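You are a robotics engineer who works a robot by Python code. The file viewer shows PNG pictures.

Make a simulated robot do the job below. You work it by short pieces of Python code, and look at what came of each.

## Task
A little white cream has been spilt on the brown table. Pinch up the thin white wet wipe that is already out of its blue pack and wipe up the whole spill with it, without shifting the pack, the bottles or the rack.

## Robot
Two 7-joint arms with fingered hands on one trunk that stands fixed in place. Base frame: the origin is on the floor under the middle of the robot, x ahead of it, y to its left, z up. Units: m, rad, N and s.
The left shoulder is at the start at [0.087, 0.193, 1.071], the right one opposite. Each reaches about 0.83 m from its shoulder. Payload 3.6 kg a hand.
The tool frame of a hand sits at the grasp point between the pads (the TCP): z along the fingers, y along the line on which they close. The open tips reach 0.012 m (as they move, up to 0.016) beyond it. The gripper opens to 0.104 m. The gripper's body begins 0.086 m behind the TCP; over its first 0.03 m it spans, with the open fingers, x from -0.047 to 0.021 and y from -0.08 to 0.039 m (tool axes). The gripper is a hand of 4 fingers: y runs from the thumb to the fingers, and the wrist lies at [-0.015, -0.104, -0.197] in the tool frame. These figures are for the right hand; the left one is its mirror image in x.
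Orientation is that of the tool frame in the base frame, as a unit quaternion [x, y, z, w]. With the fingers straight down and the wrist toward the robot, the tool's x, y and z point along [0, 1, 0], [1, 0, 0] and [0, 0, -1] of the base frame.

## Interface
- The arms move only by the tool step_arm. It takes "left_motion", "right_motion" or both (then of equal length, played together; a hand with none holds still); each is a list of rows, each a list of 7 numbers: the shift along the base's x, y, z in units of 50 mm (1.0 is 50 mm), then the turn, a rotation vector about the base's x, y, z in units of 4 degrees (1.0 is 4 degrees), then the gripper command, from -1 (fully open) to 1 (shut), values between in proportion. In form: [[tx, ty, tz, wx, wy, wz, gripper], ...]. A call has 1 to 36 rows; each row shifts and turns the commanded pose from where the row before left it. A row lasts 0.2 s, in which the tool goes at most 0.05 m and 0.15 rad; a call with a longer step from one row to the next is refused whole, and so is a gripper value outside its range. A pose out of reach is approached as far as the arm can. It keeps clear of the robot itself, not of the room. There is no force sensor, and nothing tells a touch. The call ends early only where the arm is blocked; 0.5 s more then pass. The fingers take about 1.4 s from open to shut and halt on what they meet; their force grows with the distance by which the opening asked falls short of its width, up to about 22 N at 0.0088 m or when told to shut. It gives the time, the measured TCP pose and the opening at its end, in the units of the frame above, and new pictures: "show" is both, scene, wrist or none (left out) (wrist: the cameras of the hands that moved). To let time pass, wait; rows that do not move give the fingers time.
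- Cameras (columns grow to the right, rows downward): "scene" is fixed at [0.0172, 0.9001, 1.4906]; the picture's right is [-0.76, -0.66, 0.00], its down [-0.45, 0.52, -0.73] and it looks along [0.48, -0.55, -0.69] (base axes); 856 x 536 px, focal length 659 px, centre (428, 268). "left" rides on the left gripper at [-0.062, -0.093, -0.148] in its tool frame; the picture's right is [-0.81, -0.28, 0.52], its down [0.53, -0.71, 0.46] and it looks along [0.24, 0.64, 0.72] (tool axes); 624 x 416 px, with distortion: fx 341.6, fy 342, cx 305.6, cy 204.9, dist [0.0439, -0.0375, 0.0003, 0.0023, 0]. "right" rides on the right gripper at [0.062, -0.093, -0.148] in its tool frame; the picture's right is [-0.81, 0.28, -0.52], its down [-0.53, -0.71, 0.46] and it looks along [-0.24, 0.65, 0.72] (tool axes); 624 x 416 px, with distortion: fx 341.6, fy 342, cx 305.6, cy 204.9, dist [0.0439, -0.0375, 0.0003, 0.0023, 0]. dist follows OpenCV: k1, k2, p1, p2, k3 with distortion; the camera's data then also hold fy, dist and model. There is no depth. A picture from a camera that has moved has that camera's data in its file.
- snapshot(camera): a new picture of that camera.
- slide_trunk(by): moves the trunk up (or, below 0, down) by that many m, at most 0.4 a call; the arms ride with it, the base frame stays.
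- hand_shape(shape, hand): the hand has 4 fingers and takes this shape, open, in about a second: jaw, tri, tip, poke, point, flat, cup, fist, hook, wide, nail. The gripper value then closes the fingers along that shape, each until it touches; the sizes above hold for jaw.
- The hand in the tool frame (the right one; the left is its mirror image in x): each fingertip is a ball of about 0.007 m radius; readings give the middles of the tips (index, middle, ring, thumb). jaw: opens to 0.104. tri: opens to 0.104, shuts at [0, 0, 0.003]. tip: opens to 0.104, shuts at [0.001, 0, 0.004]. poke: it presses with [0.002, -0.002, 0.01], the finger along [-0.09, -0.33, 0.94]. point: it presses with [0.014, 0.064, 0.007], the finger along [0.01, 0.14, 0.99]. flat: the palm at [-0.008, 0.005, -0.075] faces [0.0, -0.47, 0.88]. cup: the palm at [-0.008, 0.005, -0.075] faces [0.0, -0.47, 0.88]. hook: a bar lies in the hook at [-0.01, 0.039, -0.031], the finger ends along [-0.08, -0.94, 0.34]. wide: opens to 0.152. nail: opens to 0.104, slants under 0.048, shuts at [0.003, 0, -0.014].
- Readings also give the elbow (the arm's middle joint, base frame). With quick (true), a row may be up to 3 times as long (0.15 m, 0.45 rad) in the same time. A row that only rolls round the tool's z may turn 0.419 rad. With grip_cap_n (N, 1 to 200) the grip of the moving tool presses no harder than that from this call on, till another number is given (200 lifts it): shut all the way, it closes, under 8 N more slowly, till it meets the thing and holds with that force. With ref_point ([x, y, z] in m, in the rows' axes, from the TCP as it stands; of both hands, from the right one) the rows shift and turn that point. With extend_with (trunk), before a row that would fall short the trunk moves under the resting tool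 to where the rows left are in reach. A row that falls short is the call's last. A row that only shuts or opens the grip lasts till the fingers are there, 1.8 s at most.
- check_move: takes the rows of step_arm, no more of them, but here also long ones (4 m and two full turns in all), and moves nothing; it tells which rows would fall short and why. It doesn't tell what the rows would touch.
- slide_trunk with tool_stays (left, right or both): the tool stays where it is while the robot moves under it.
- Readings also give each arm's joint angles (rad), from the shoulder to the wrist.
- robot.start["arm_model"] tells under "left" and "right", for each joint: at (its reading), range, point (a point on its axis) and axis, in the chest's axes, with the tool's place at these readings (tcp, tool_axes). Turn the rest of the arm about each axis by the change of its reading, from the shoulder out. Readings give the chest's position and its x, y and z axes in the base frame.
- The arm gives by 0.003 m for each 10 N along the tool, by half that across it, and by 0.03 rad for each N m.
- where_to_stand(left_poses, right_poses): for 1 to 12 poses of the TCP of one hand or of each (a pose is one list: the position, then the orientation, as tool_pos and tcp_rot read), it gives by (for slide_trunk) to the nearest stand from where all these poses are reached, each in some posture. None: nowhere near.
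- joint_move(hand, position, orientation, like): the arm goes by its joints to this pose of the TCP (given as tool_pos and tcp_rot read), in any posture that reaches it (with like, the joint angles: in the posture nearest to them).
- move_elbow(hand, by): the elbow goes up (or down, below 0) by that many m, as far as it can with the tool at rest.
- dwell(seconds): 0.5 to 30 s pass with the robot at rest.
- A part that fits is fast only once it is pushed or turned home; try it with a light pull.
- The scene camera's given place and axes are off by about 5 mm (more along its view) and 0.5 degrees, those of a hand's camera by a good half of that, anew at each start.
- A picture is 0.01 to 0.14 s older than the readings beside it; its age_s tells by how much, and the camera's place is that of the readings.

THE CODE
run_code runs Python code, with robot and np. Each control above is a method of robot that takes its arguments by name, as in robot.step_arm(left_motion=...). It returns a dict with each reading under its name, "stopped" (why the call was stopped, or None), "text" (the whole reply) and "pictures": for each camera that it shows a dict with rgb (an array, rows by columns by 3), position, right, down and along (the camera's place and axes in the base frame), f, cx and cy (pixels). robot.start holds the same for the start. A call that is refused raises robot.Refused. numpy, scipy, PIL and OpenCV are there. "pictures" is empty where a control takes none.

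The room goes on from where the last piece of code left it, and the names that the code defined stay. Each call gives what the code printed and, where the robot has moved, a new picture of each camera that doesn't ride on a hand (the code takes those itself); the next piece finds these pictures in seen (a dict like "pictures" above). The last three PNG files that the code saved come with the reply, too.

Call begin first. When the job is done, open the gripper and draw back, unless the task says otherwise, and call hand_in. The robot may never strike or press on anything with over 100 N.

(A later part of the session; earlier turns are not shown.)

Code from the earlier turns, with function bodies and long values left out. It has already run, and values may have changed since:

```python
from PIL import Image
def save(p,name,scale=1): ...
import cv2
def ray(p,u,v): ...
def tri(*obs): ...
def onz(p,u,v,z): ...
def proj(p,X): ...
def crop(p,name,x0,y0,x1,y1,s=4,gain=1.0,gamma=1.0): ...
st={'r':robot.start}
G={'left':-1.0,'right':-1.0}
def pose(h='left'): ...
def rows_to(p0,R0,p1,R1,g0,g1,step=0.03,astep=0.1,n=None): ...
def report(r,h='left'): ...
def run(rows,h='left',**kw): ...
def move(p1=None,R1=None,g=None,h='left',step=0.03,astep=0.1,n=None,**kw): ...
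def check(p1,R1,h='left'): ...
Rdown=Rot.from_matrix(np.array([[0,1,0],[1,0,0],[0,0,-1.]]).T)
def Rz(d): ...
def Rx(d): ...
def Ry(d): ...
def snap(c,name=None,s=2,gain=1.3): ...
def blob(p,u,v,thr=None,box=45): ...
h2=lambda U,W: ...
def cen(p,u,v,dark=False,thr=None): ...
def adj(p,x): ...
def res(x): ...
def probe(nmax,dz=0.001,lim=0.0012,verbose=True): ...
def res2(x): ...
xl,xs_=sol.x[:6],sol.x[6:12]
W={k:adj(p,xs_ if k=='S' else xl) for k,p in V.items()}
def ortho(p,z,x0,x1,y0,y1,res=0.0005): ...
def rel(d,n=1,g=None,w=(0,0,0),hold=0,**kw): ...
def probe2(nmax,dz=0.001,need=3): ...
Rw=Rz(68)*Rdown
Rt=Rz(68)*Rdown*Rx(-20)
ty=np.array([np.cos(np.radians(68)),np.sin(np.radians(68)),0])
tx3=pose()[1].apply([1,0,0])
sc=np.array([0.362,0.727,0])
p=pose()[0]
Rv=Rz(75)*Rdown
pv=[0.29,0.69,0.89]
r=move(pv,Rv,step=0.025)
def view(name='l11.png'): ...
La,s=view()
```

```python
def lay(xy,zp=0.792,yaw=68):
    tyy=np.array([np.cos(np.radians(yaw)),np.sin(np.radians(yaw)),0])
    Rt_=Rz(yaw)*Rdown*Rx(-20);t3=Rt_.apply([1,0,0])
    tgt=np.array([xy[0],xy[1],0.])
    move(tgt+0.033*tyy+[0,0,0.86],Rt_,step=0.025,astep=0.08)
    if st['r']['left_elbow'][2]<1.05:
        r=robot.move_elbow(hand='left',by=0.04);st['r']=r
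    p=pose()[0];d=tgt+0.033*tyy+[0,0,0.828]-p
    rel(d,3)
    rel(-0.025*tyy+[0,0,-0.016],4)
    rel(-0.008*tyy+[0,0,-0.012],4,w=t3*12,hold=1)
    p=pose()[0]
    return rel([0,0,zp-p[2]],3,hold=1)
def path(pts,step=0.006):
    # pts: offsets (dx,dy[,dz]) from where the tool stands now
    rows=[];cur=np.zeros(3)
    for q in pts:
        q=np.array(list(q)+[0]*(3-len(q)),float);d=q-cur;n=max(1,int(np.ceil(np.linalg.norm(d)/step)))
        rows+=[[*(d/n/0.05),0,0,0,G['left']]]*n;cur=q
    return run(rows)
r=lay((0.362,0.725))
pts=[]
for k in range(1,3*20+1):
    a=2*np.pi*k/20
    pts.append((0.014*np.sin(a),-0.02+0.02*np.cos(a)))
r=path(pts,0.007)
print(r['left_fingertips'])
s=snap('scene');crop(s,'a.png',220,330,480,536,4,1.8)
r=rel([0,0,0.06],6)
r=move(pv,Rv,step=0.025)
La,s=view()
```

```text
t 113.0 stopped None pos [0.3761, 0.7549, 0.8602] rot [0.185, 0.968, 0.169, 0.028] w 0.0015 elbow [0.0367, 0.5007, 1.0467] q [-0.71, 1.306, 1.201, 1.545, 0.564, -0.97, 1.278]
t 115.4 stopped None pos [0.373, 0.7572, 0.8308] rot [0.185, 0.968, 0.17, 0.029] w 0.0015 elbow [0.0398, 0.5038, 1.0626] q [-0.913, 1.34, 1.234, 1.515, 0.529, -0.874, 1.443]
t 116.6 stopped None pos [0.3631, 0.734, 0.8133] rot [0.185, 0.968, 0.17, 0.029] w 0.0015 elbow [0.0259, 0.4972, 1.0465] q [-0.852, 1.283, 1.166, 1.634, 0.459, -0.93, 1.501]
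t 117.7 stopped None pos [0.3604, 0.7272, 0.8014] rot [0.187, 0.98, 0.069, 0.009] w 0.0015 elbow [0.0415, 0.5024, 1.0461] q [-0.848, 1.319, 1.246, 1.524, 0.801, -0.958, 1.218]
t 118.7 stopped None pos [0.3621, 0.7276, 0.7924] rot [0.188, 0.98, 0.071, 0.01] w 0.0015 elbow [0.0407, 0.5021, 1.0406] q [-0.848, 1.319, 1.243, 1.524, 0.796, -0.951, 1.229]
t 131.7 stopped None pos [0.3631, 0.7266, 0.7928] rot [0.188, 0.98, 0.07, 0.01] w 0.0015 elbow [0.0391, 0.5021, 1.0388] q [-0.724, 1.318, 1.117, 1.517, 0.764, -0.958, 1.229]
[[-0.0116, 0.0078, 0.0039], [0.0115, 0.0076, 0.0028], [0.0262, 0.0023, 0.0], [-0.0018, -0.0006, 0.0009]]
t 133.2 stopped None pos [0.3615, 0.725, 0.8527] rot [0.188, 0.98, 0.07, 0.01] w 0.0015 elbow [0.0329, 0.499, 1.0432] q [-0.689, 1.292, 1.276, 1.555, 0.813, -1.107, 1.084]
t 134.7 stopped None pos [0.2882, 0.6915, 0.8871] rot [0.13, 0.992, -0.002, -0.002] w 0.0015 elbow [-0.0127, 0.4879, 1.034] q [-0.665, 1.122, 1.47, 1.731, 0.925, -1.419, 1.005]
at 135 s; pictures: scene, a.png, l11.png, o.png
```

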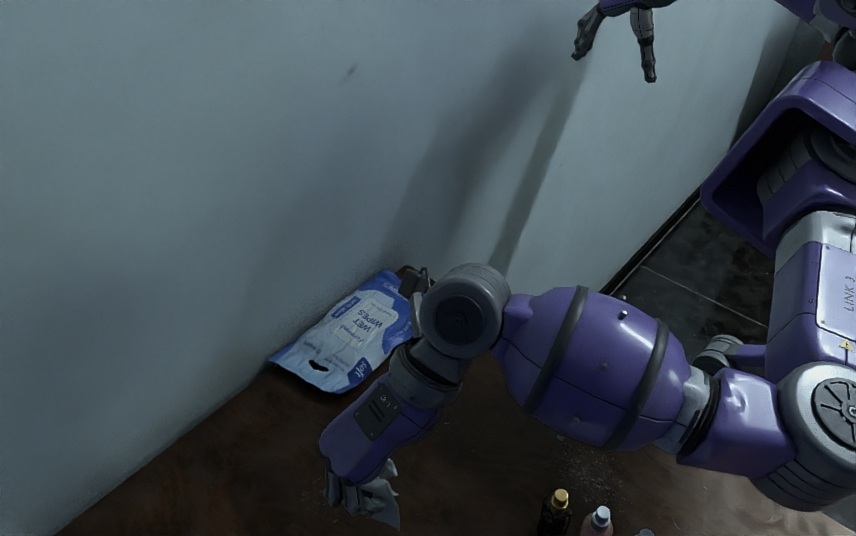

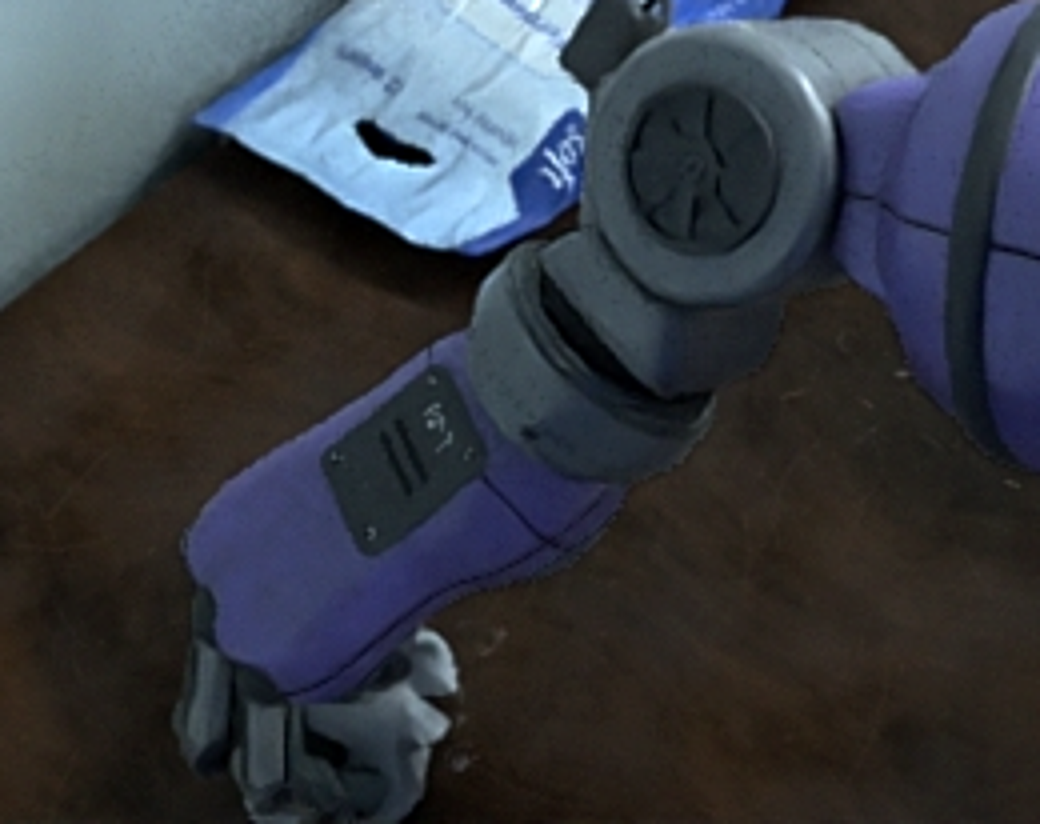

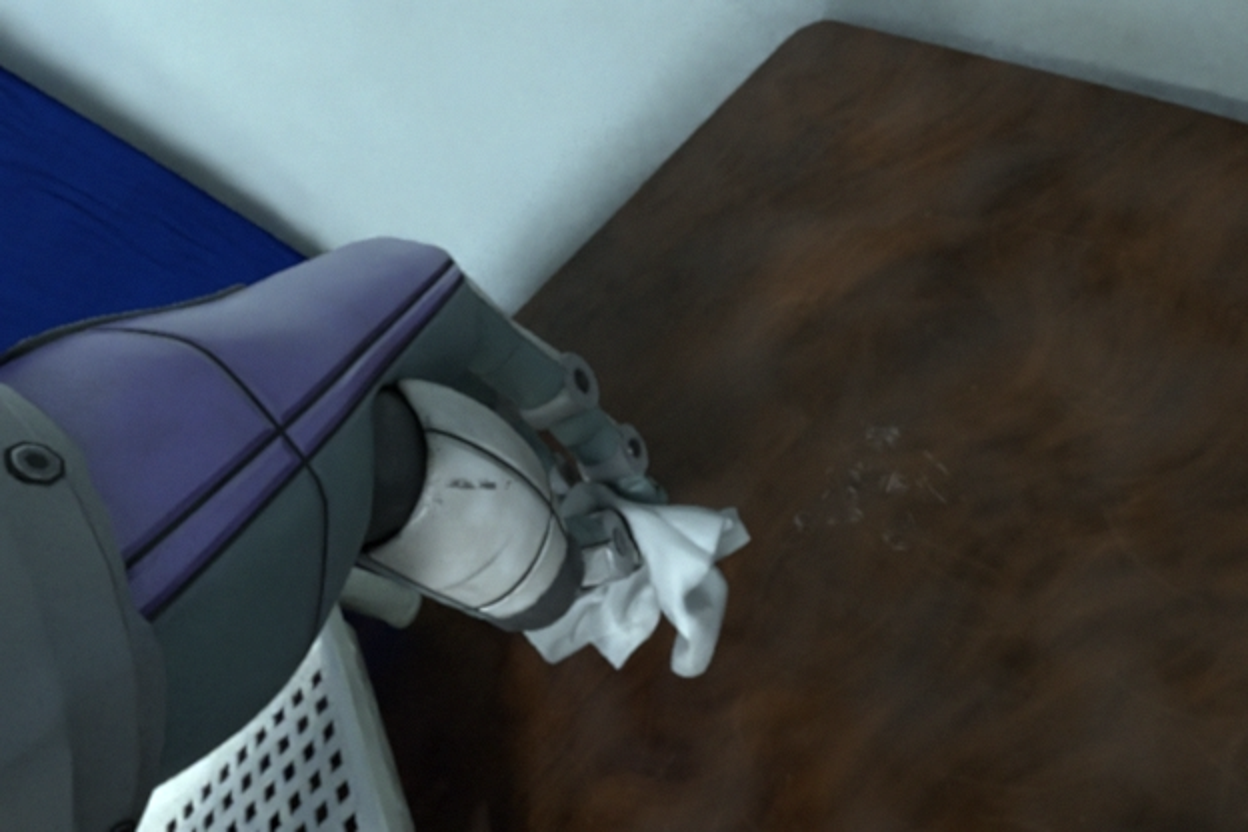

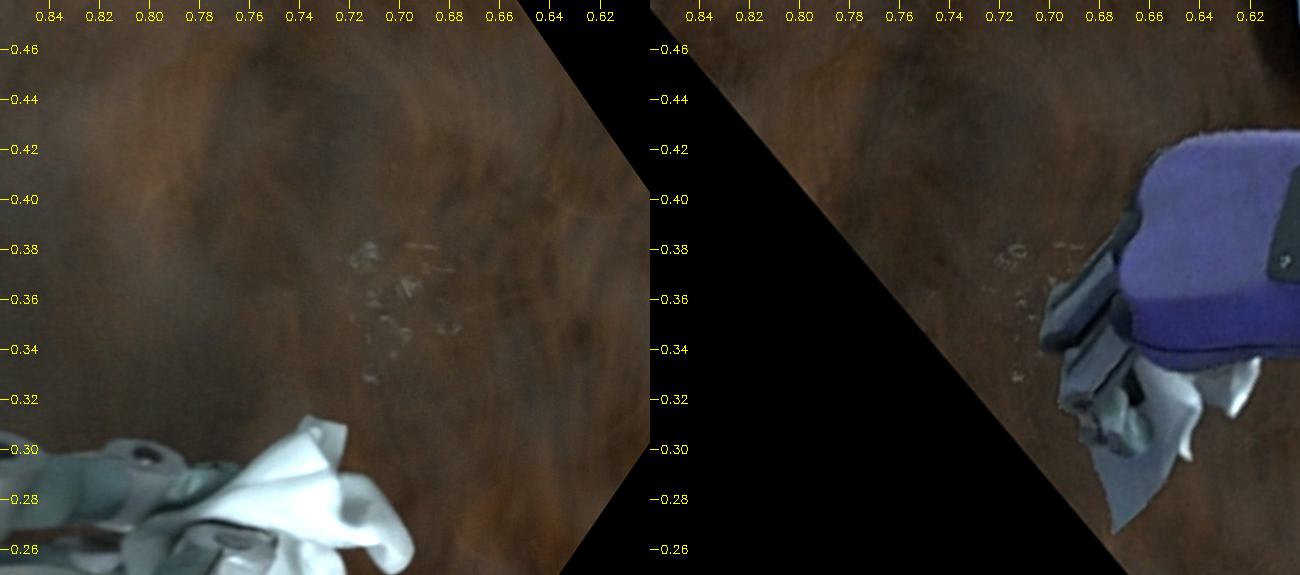

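```python
x0,y0=0.372,0.712
r=lay((x0,y0),zp=0.7918)
P0=pose()[0]
way=[(0.378,0.70),(0.376,0.652),(0.362,0.652),(0.366,0.71),(0.352,0.71),(0.348,0.652),(0.334,0.655),(0.332,0.712),
     (0.385,0.70),(0.385,0.685),(0.33,0.685),(0.33,0.67),(0.38,0.668),(0.378,0.655),(0.34,0.652),(0.335,0.635)]
r=path([(a-P0[0],b-P0[1]) for a,b in way],0.008)
print(r['left_fingertips'])
s=snap('scene');crop(s,'a.png',220,330,480,536,4,1.8)
r=rel([0,0,0.06],6)
r=move([0.28,0.68,0.89],Rv,step=0.025)
La,s=view()
```

```text
t 139.3 stopped None pos [0.3858, 0.7453, 0.8615] rot [0.188, 0.967, 0.169, 0.033] w 0.0015 elbow [0.038, 0.5, 1.0419] q [-0.661, 1.309, 1.164, 1.573, 0.55, -0.998, 1.29]
t 141.5 stopped None pos [0.3816, 0.7406, 0.8275] rot [0.187, 0.967, 0.169, 0.034] w 0.0015 elbow [0.0412, 0.5022, 1.0505] q [-0.89, 1.33, 1.244, 1.581, 0.517, -0.925, 1.452]
t 142.7 stopped None pos [0.3754, 0.7156, 0.8115] rot [0.187, 0.967, 0.17, 0.033] w 0.0015 elbow [0.0305, 0.5024, 1.0501] q [-0.906, 1.304, 1.201, 1.684, 0.445, -0.967, 1.56]
t 144.2 stopped None pos [0.3722, 0.7106, 0.8009] rot [0.189, 0.979, 0.068, 0.015] w 0.0015 elbow [0.0414, 0.5029, 1.0414] q [-0.869, 1.325, 1.272, 1.581, 0.785, -0.991, 1.269]
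t 145.1 stopped None pos [0.3727, 0.7095, 0.7931] rot [0.189, 0.979, 0.068, 0.015] w 0.0015 elbow [0.042, 0.505, 1.039] q [-0.848, 1.326, 1.243, 1.578, 0.775, -0.983, 1.279]
t 161.1 stopped None pos [0.3328, 0.6351, 0.7916] rot [0.189, 0.979, 0.069, 0.015] w 0.0015 elbow [-0.0144, 0.4864, 1.0268] q [-0.749, 1.14, 1.147, 1.958, 0.611, -1.171, 1.415]
[[-0.0116, 0.0078, 0.0039], [0.0115, 0.0076, 0.0028], [0.0262, 0.0023, 0.0], [-0.0018, -0.0006, 0.0009]]
t 162.7 stopped None pos [0.3331, 0.6336, 0.8513] rot [0.189, 0.979, 0.068, 0.015] w 0.0015 elbow [-0.0163, 0.4858, 1.0323] q [-0.698, 1.124, 1.276, 1.986, 0.702, -1.297, 1.278]
t 163.9 stopped None pos [0.2819, 0.6803, 0.8913] rot [0.133, 0.991, 0.001, 0.002] w 0.0015 elbow [-0.0246, 0.4821, 1.0369] q [-0.714, 1.089, 1.51, 1.796, 0.937, -1.419, 1.033]
at 164 s; pictures: scene, a.png, l11.png, o.png
```

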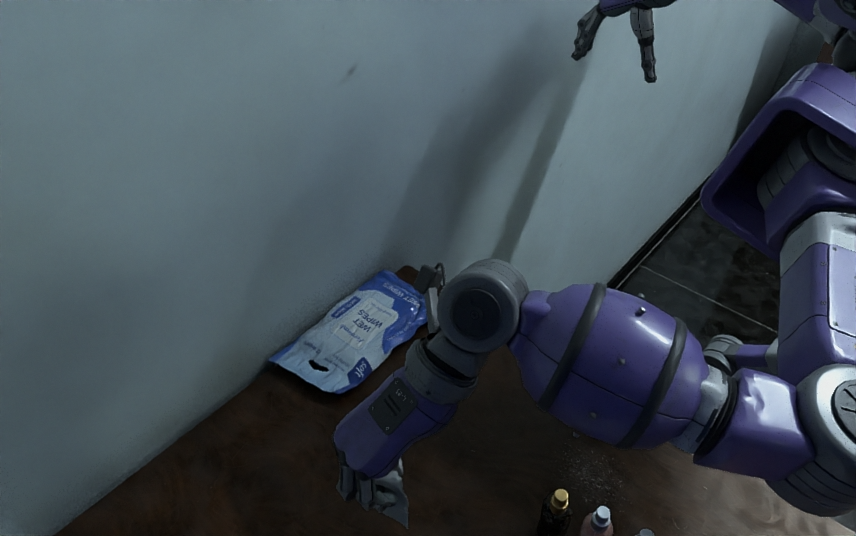

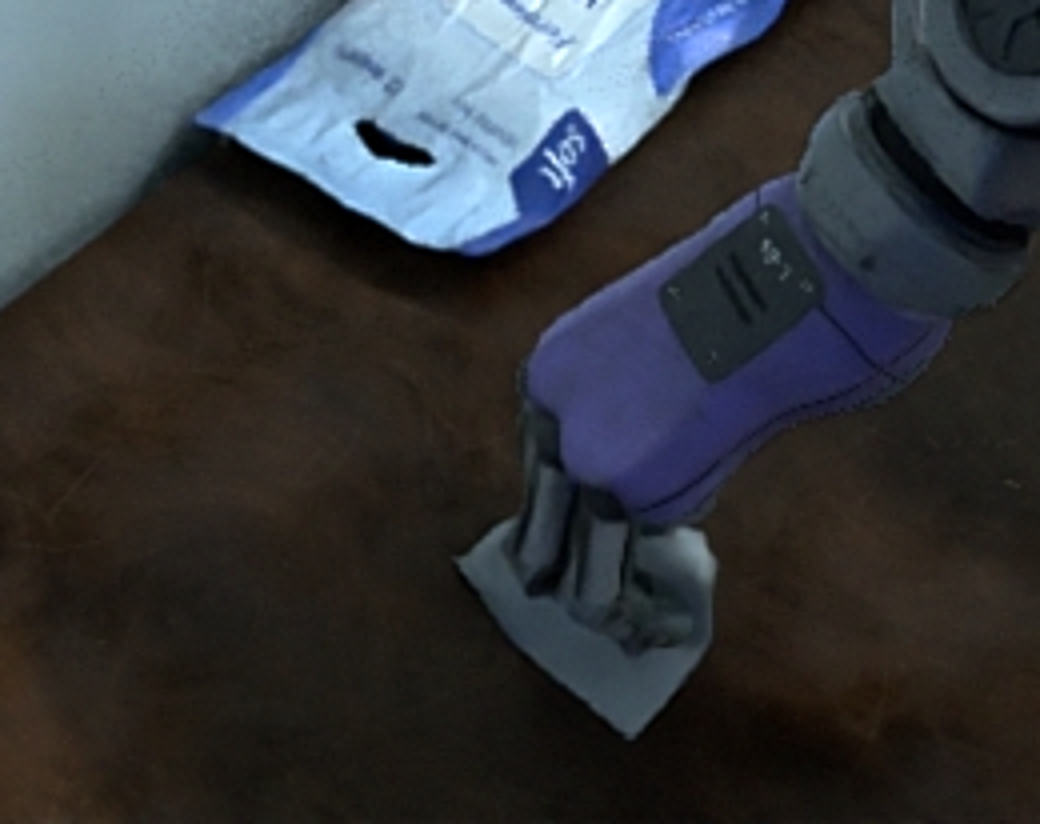

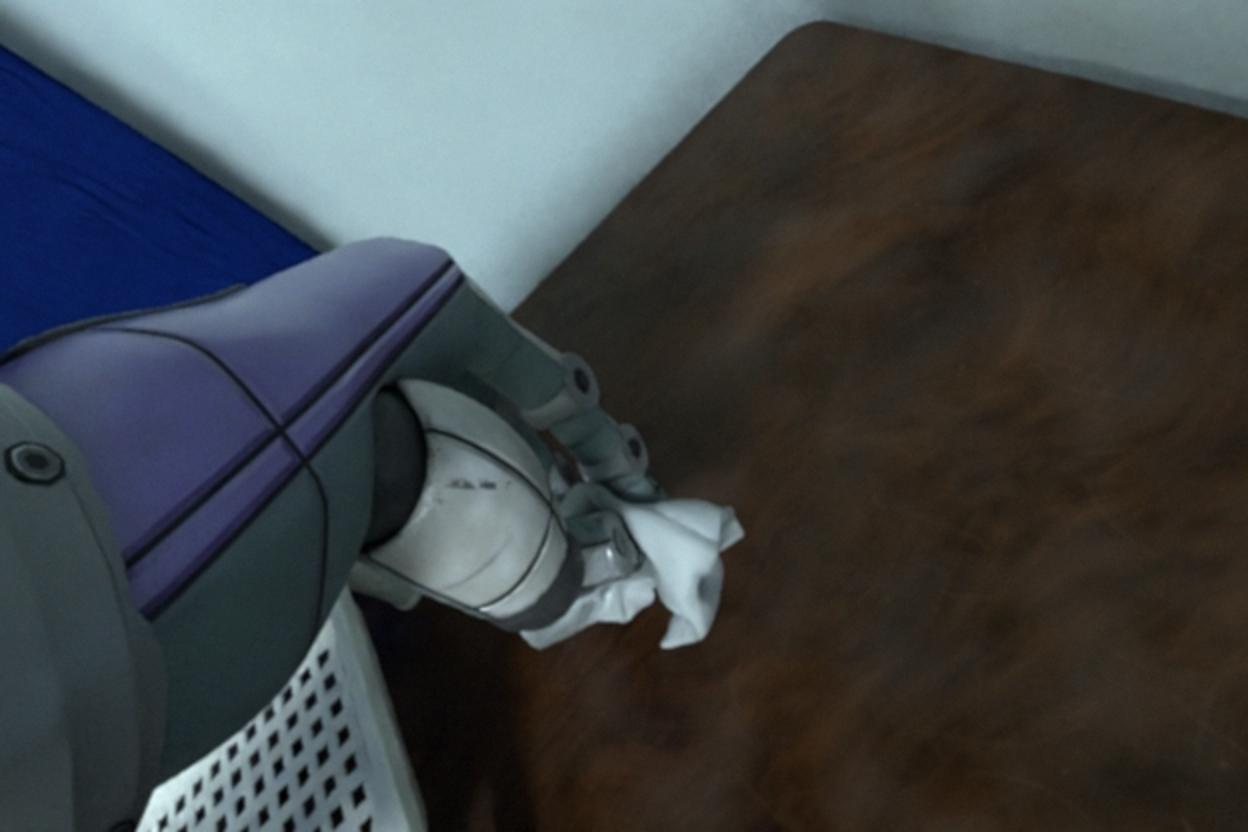

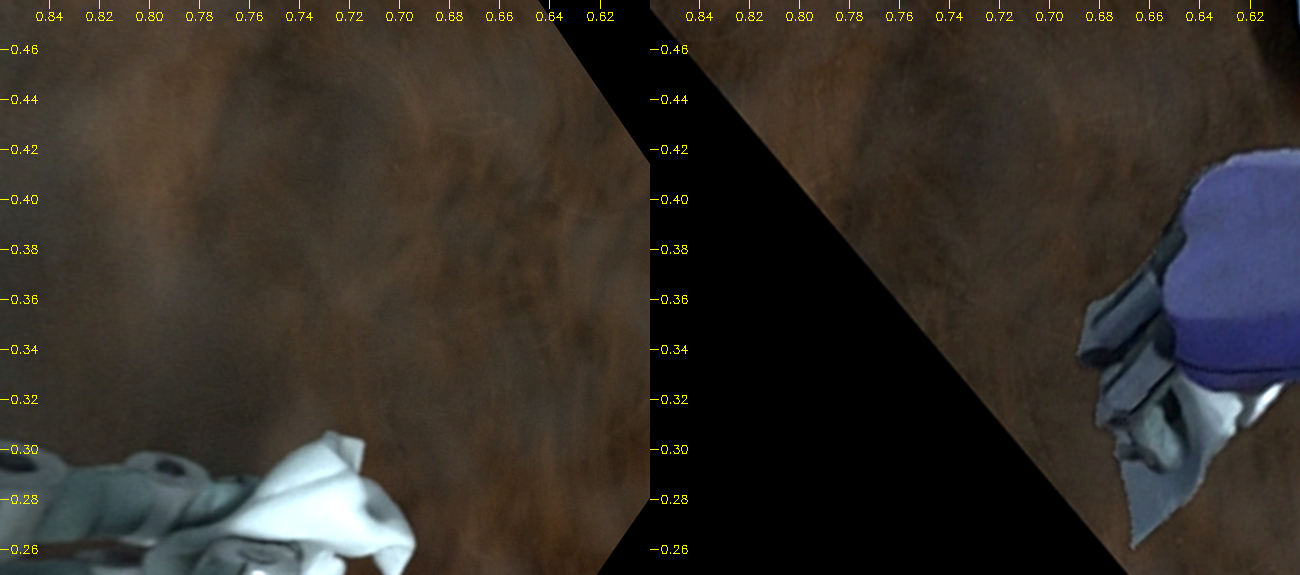

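```python
r=lay((0.385,0.752),zp=0.7918)
P0=pose()[0]
way=[(0.385,0.675),(0.372,0.672),(0.372,0.752),(0.358,0.752),(0.358,0.668),(0.344,0.668),(0.344,0.750),(0.332,0.745),(0.332,0.66)]
r=path([(a-P0[0],b-P0[1]) for a,b in way],0.008)
print(r['left_fingertips'])
r=rel([0,0,0.06],6)
r=move([0.28,0.69,0.87],Rv,step=0.025)
La,s=view()
```

```text
t 165.9 stopped None pos [0.3963, 0.7843, 0.8615] rot [0.185, 0.967, 0.17, 0.03] w 0.0015 elbow [0.0662, 0.5038, 1.059] q [-0.658, 1.414, 1.1, 1.342, 0.616, -0.86, 1.255]
t 167.0 stopped None pos [0.3972, 0.7835, 0.8235] rot [0.186, 0.967, 0.171, 0.031] w 0.0015 elbow [0.0755, 0.5071, 1.0496] q [-0.661, 1.436, 0.99, 1.323, 0.569, -0.798, 1.382]
t 168.2 stopped None pos [0.3866, 0.7575, 0.8074] rot [0.186, 0.967, 0.171, 0.031] w 0.0015 elbow [0.0602, 0.5013, 1.0456] q [-0.658, 1.381, 0.962, 1.449, 0.478, -0.852, 1.475]
t 169.5 stopped None pos [0.3855, 0.7507, 0.7981] rot [0.189, 0.98, 0.07, 0.011] w 0.0015 elbow [0.077, 0.5054, 1.0477] q [-0.648, 1.438, 0.993, 1.318, 0.848, -0.869, 1.178]
t 170.4 stopped None pos [0.3859, 0.7502, 0.7928] rot [0.188, 0.98, 0.071, 0.011] w 0.0015 elbow [0.0757, 0.5055, 1.0498] q [-0.653, 1.443, 0.974, 1.316, 0.841, -0.85, 1.204]
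t 183.4 stopped None pos [0.3316, 0.6615, 0.7917] rot [0.188, 0.98, 0.071, 0.011] w 0.0015 elbow [-0.0069, 0.4874, 1.0325] q [-0.726, 1.161, 1.115, 1.848, 0.625, -1.103, 1.365]
[[-0.0116, 0.0078, 0.0039], [0.0115, 0.0076, 0.0028], [0.0262, 0.0023, 0.0], [-0.0018, -0.0006, 0.0009]]
t 185.1 stopped None pos [0.3314, 0.6597, 0.8502] rot [0.189, 0.98, 0.07, 0.011] w 0.0015 elbow [-0.0169, 0.4863, 1.036] q [-0.756, 1.133, 1.342, 1.902, 0.745, -1.239, 1.222]
t 186.2 stopped None pos [0.2773, 0.6936, 0.8674] rot [0.131, 0.991, -0.002, 0.001] w 0.0015 elbow [-0.0299, 0.4802, 1.0366] q [-0.716, 1.087, 1.424, 1.742, 0.922, -1.326, 1.042]
at 187 s; pictures: scene, l11.png, o.png
```

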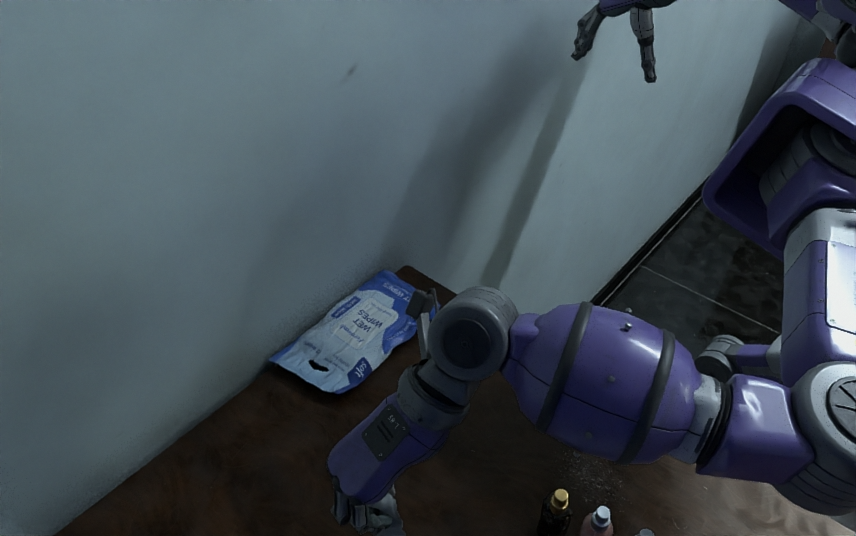

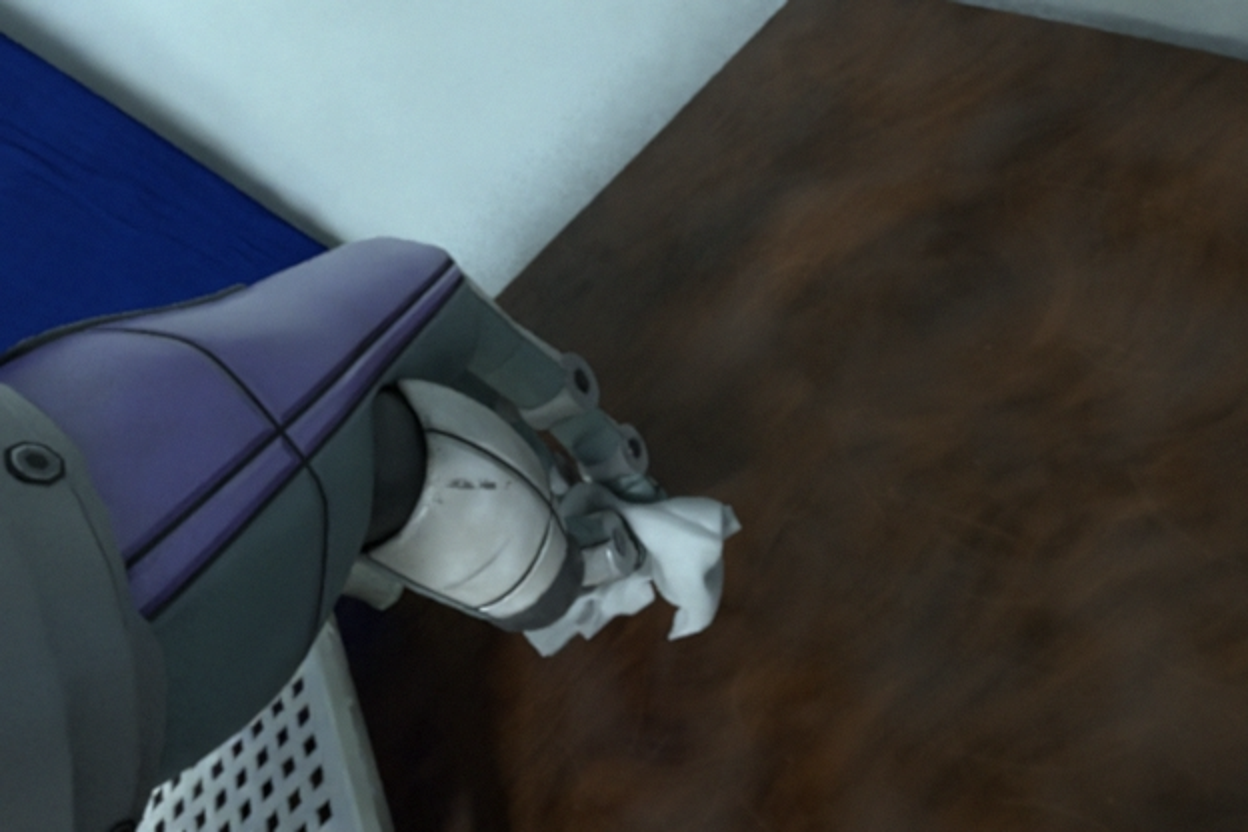

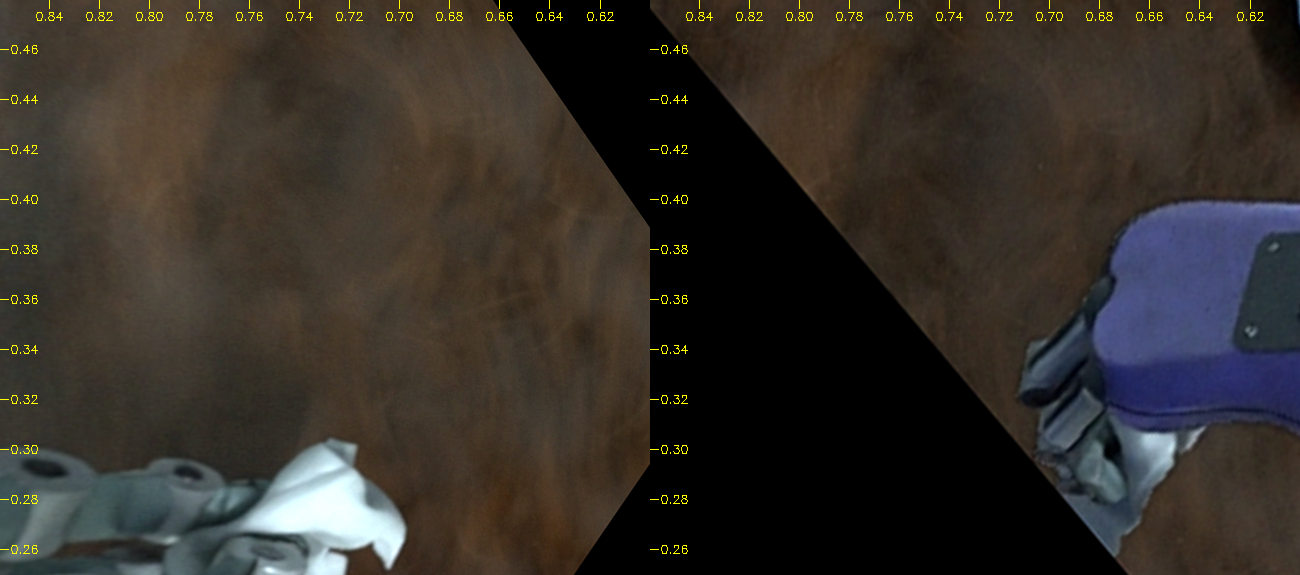

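```python
r=move([0.33,0.60,0.88],Rw,step=0.025)
r=move([0.33,0.52,0.86],Rw,step=0.025)
r=move([0.33,0.51,0.802],Rw,step=0.01)
r=rel([0,0,0],6,g=-0.5,hold=3)
s=snap('scene');crop(s,'b.png',320,330,580,536,4,1.8)
r=rel([0,0,0.03],5)
r=rel([0,0,0.06],4,g=-1,hold=2)
La=snap('left','l11.png',gain=1.6)
s=snap('scene');crop(s,'a.png',320,330,680,536,4,1.8)
```

```text
t 188.2 stopped None pos [0.3325, 0.5986, 0.8839] rot [0.189, 0.982, 0.001, -0.001] w 0.0015 elbow [-0.0088, 0.4909, 1.0442] q [-0.705, 1.164, 1.415, 2.021, 0.906, -1.484, 1.222]
t 189.5 stopped None pos [0.3289, 0.5169, 0.8598] rot [0.193, 0.981, 0.001, -0.001] w 0.0015 elbow [-0.0053, 0.4899, 1.0428] q [-0.7, 1.164, 1.304, 2.29, 0.834, -1.583, 1.48]
t 191.2 stopped None pos [0.3291, 0.5116, 0.8031] rot [0.193, 0.981, -0.002, 0.002] w 0.0015 elbow [-0.0011, 0.4901, 1.0437] q [-0.707, 1.185, 1.065, 2.26, 0.684, -1.442, 1.613]
t 195.5 stopped None pos [0.3292, 0.5117, 0.8028] rot [0.193, 0.981, -0.002, 0.002] w 0.0797 elbow [-0.0011, 0.4901, 1.0437] q [-0.707, 1.185, 1.065, 2.258, 0.684, -1.442, 1.613]
t 196.9 stopped None pos [0.3305, 0.5114, 0.8332] rot [0.193, 0.981, -0.002, 0.002] w 0.0797 elbow [-0.005, 0.4886, 1.0354] q [-0.674, 1.162, 1.192, 2.295, 0.775, -1.539, 1.531]
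t 198.3 stopped None pos [0.3327, 0.5124, 0.8916] rot [0.193, 0.981, -0.002, 0.003] w 0.1017 elbow [0.0051, 0.4925, 1.0308] q [-0.586, 1.18, 1.349, 2.297, 0.906, -1.705, 1.421]
at 198 s; pictures: scene, b.png, l11.png, a.png
```

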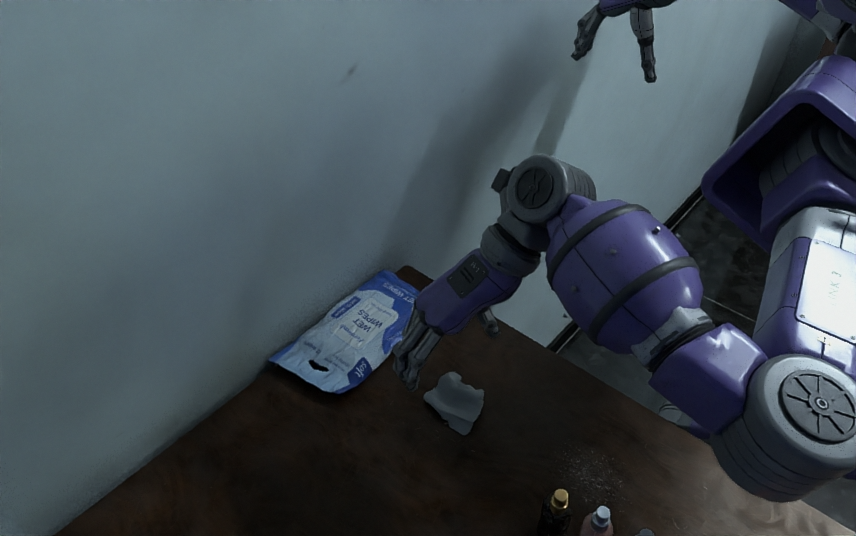

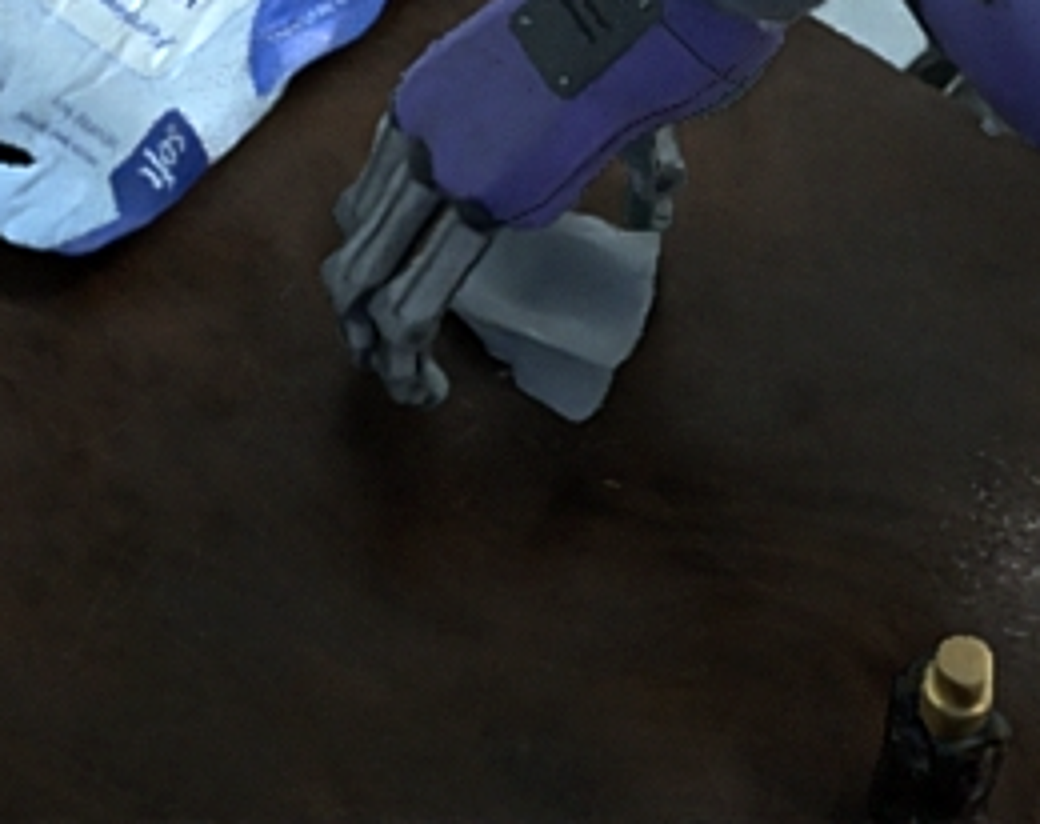

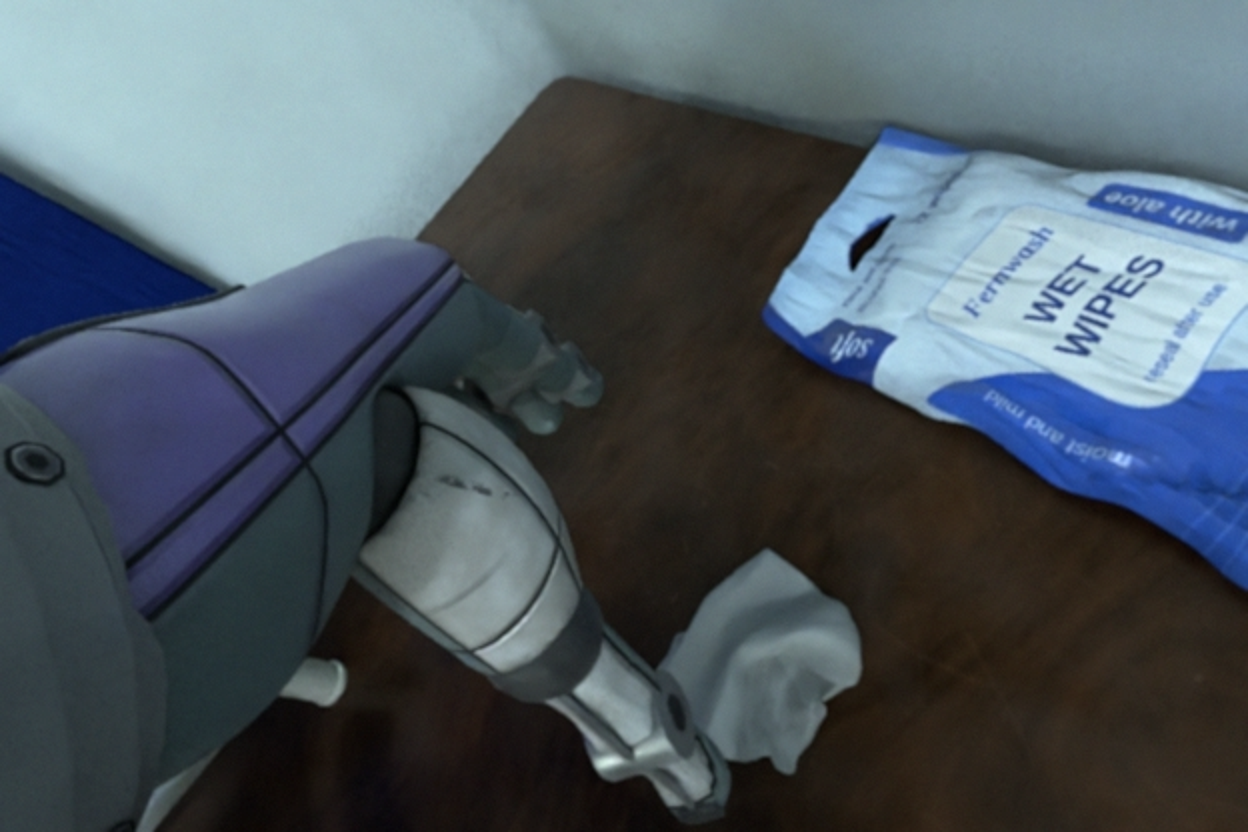

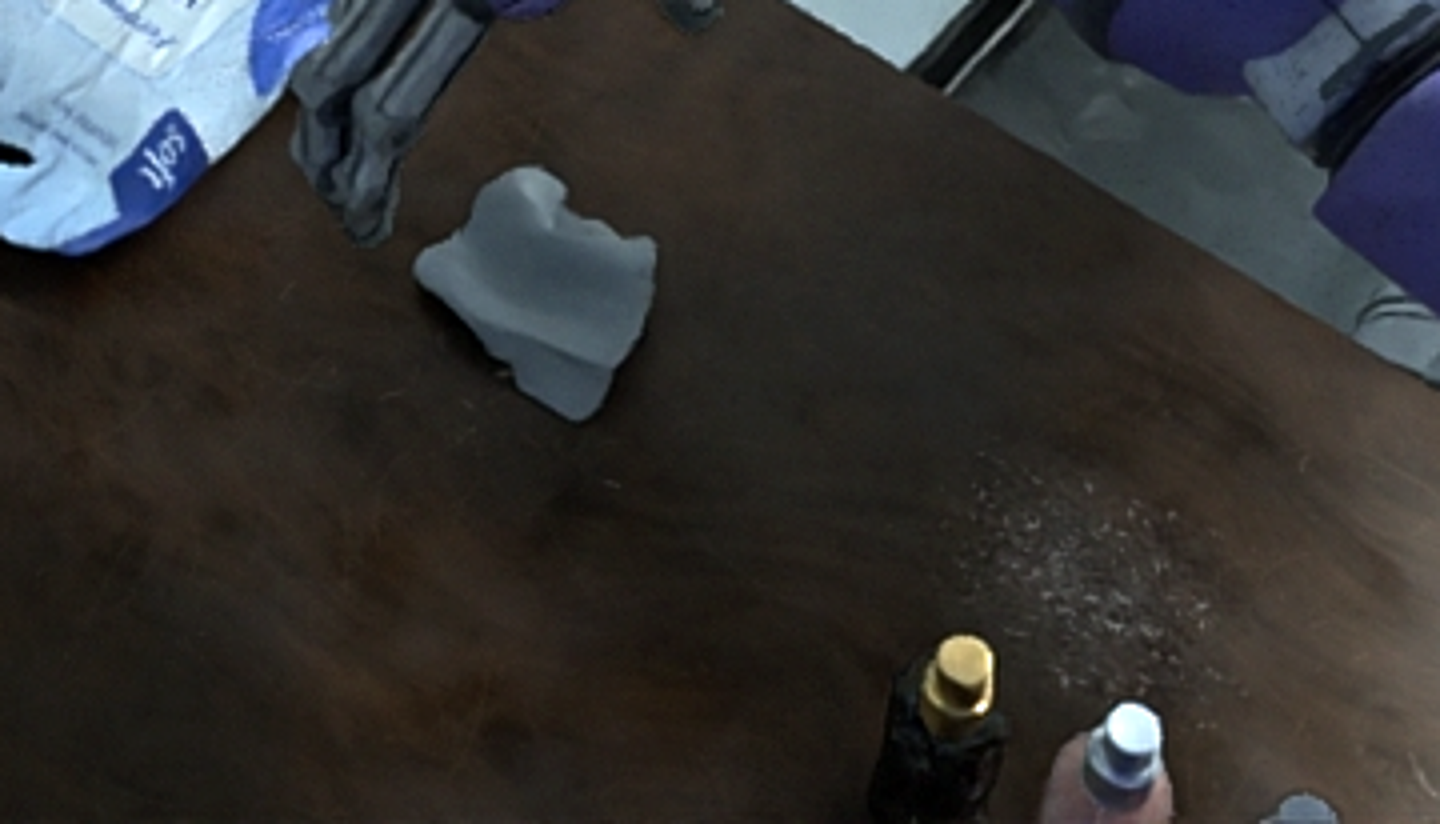

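```python
for k,p in W.items(): print(k,proj(p,[0.135,0.48,0.7805]))
r=move([0.33,0.58,0.98],Rz(80)*Rdown,step=0.03)
Lf=snap('left','l11.png',gain=1.6)
check([0.28,0.2,0.98],Rz(90)*Rdown,h='right')
check([0.25,0.18,0.95],Rz(100)*Rdown,h='right')
```

```text
L [457.6242 626.2703]
L1 [396.0782 590.8592]
L2 [296.448 558.012]
L3 [315.9009 614.5036]
L4 [294.9372 680.2179]
L5 [141.571  586.0973]
L6 [-2450.7827 -6849.8619]
S [593.4117 477.1617]
Lt [141.4332 617.6124]
t 199.4 stopped None pos [0.3269, 0.579, 0.9806] rot [0.086, 0.996, -0.001, -0.001] w 0.1017 elbow [0.0365, 0.503, 1.0489] q [-0.504, 1.299, 1.559, 2.018, 0.955, -1.946, 1.302]
every row is in reach
right fingertips at the last pose, as now bent (base frame): [[0.274, 0.257, 0.977], [0.291, 0.258, 0.976], [0.308, 0.258, 0.98], [0.28, 0.14, 0.978]]
every row is in reach
right fingertips at the last pose, as now bent (base frame): [[0.234, 0.235, 0.947], [0.25, 0.239, 0.946], [0.267, 0.242, 0.95], [0.26, 0.121, 0.948]]
at 199 s; pictures: scene, l11.png
```

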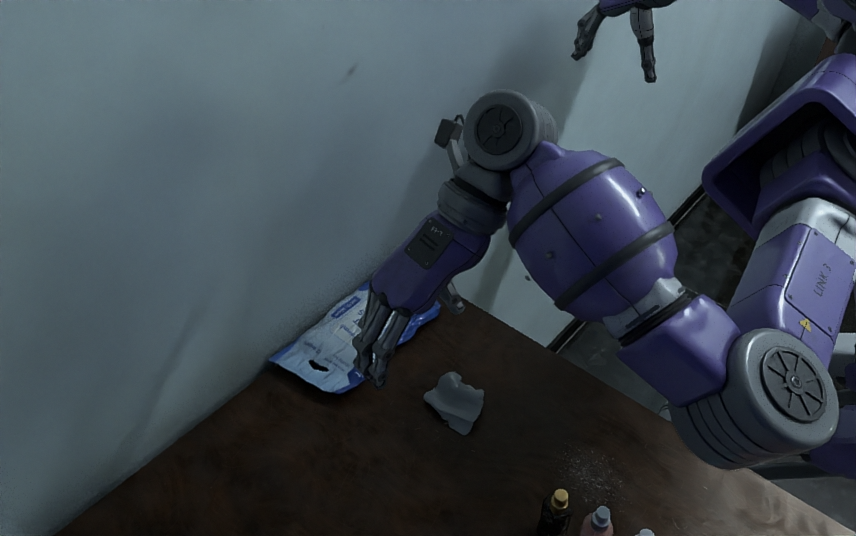

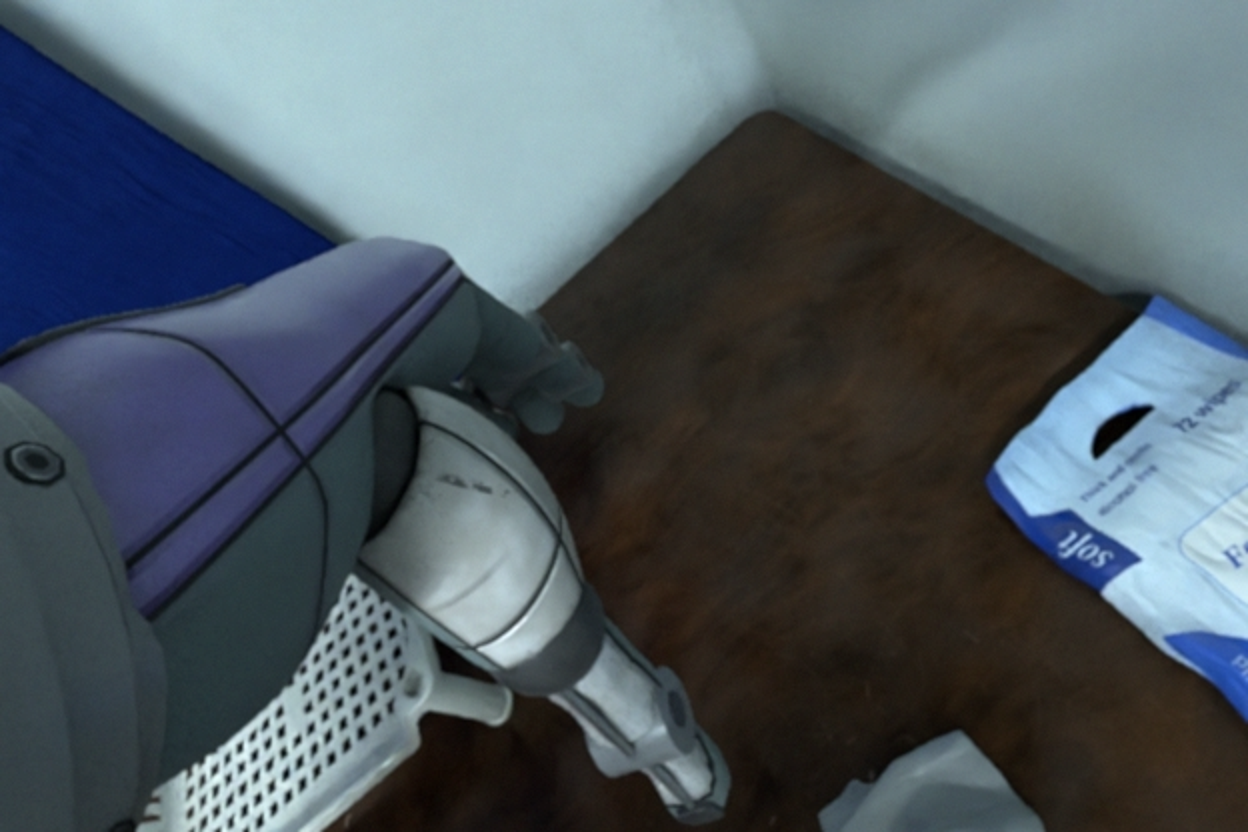

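```python
r=move([0.33,0.17,1.0],Rz(95)*Rdown,h='right',step=0.03,astep=0.1)
Rr=snap('right','r.png',gain=1.8)
u,v=proj(Rr,[0.135,0.48,0.7805]);print(u,v)
u=int(u);v=int(v)
crop(Rr,'a.png',max(0,u-90),max(0,v-80),min(624,u+90),min(416,v+70),6,2.2)
```

```text
t 203.2 stopped None pos [0.3314, 0.1705, 0.9999] rot [-0.046, 0.999, -0.002, -0.004] w 0.1037 elbow [0.4, -0.1978, 1.099] q [2.211, 0.11, -1.203, 1.904, -1.499, 1.271, -2.972]
199.5559601493937 78.5066832725404
at 203 s; pictures: scene, r.png, a.png
```

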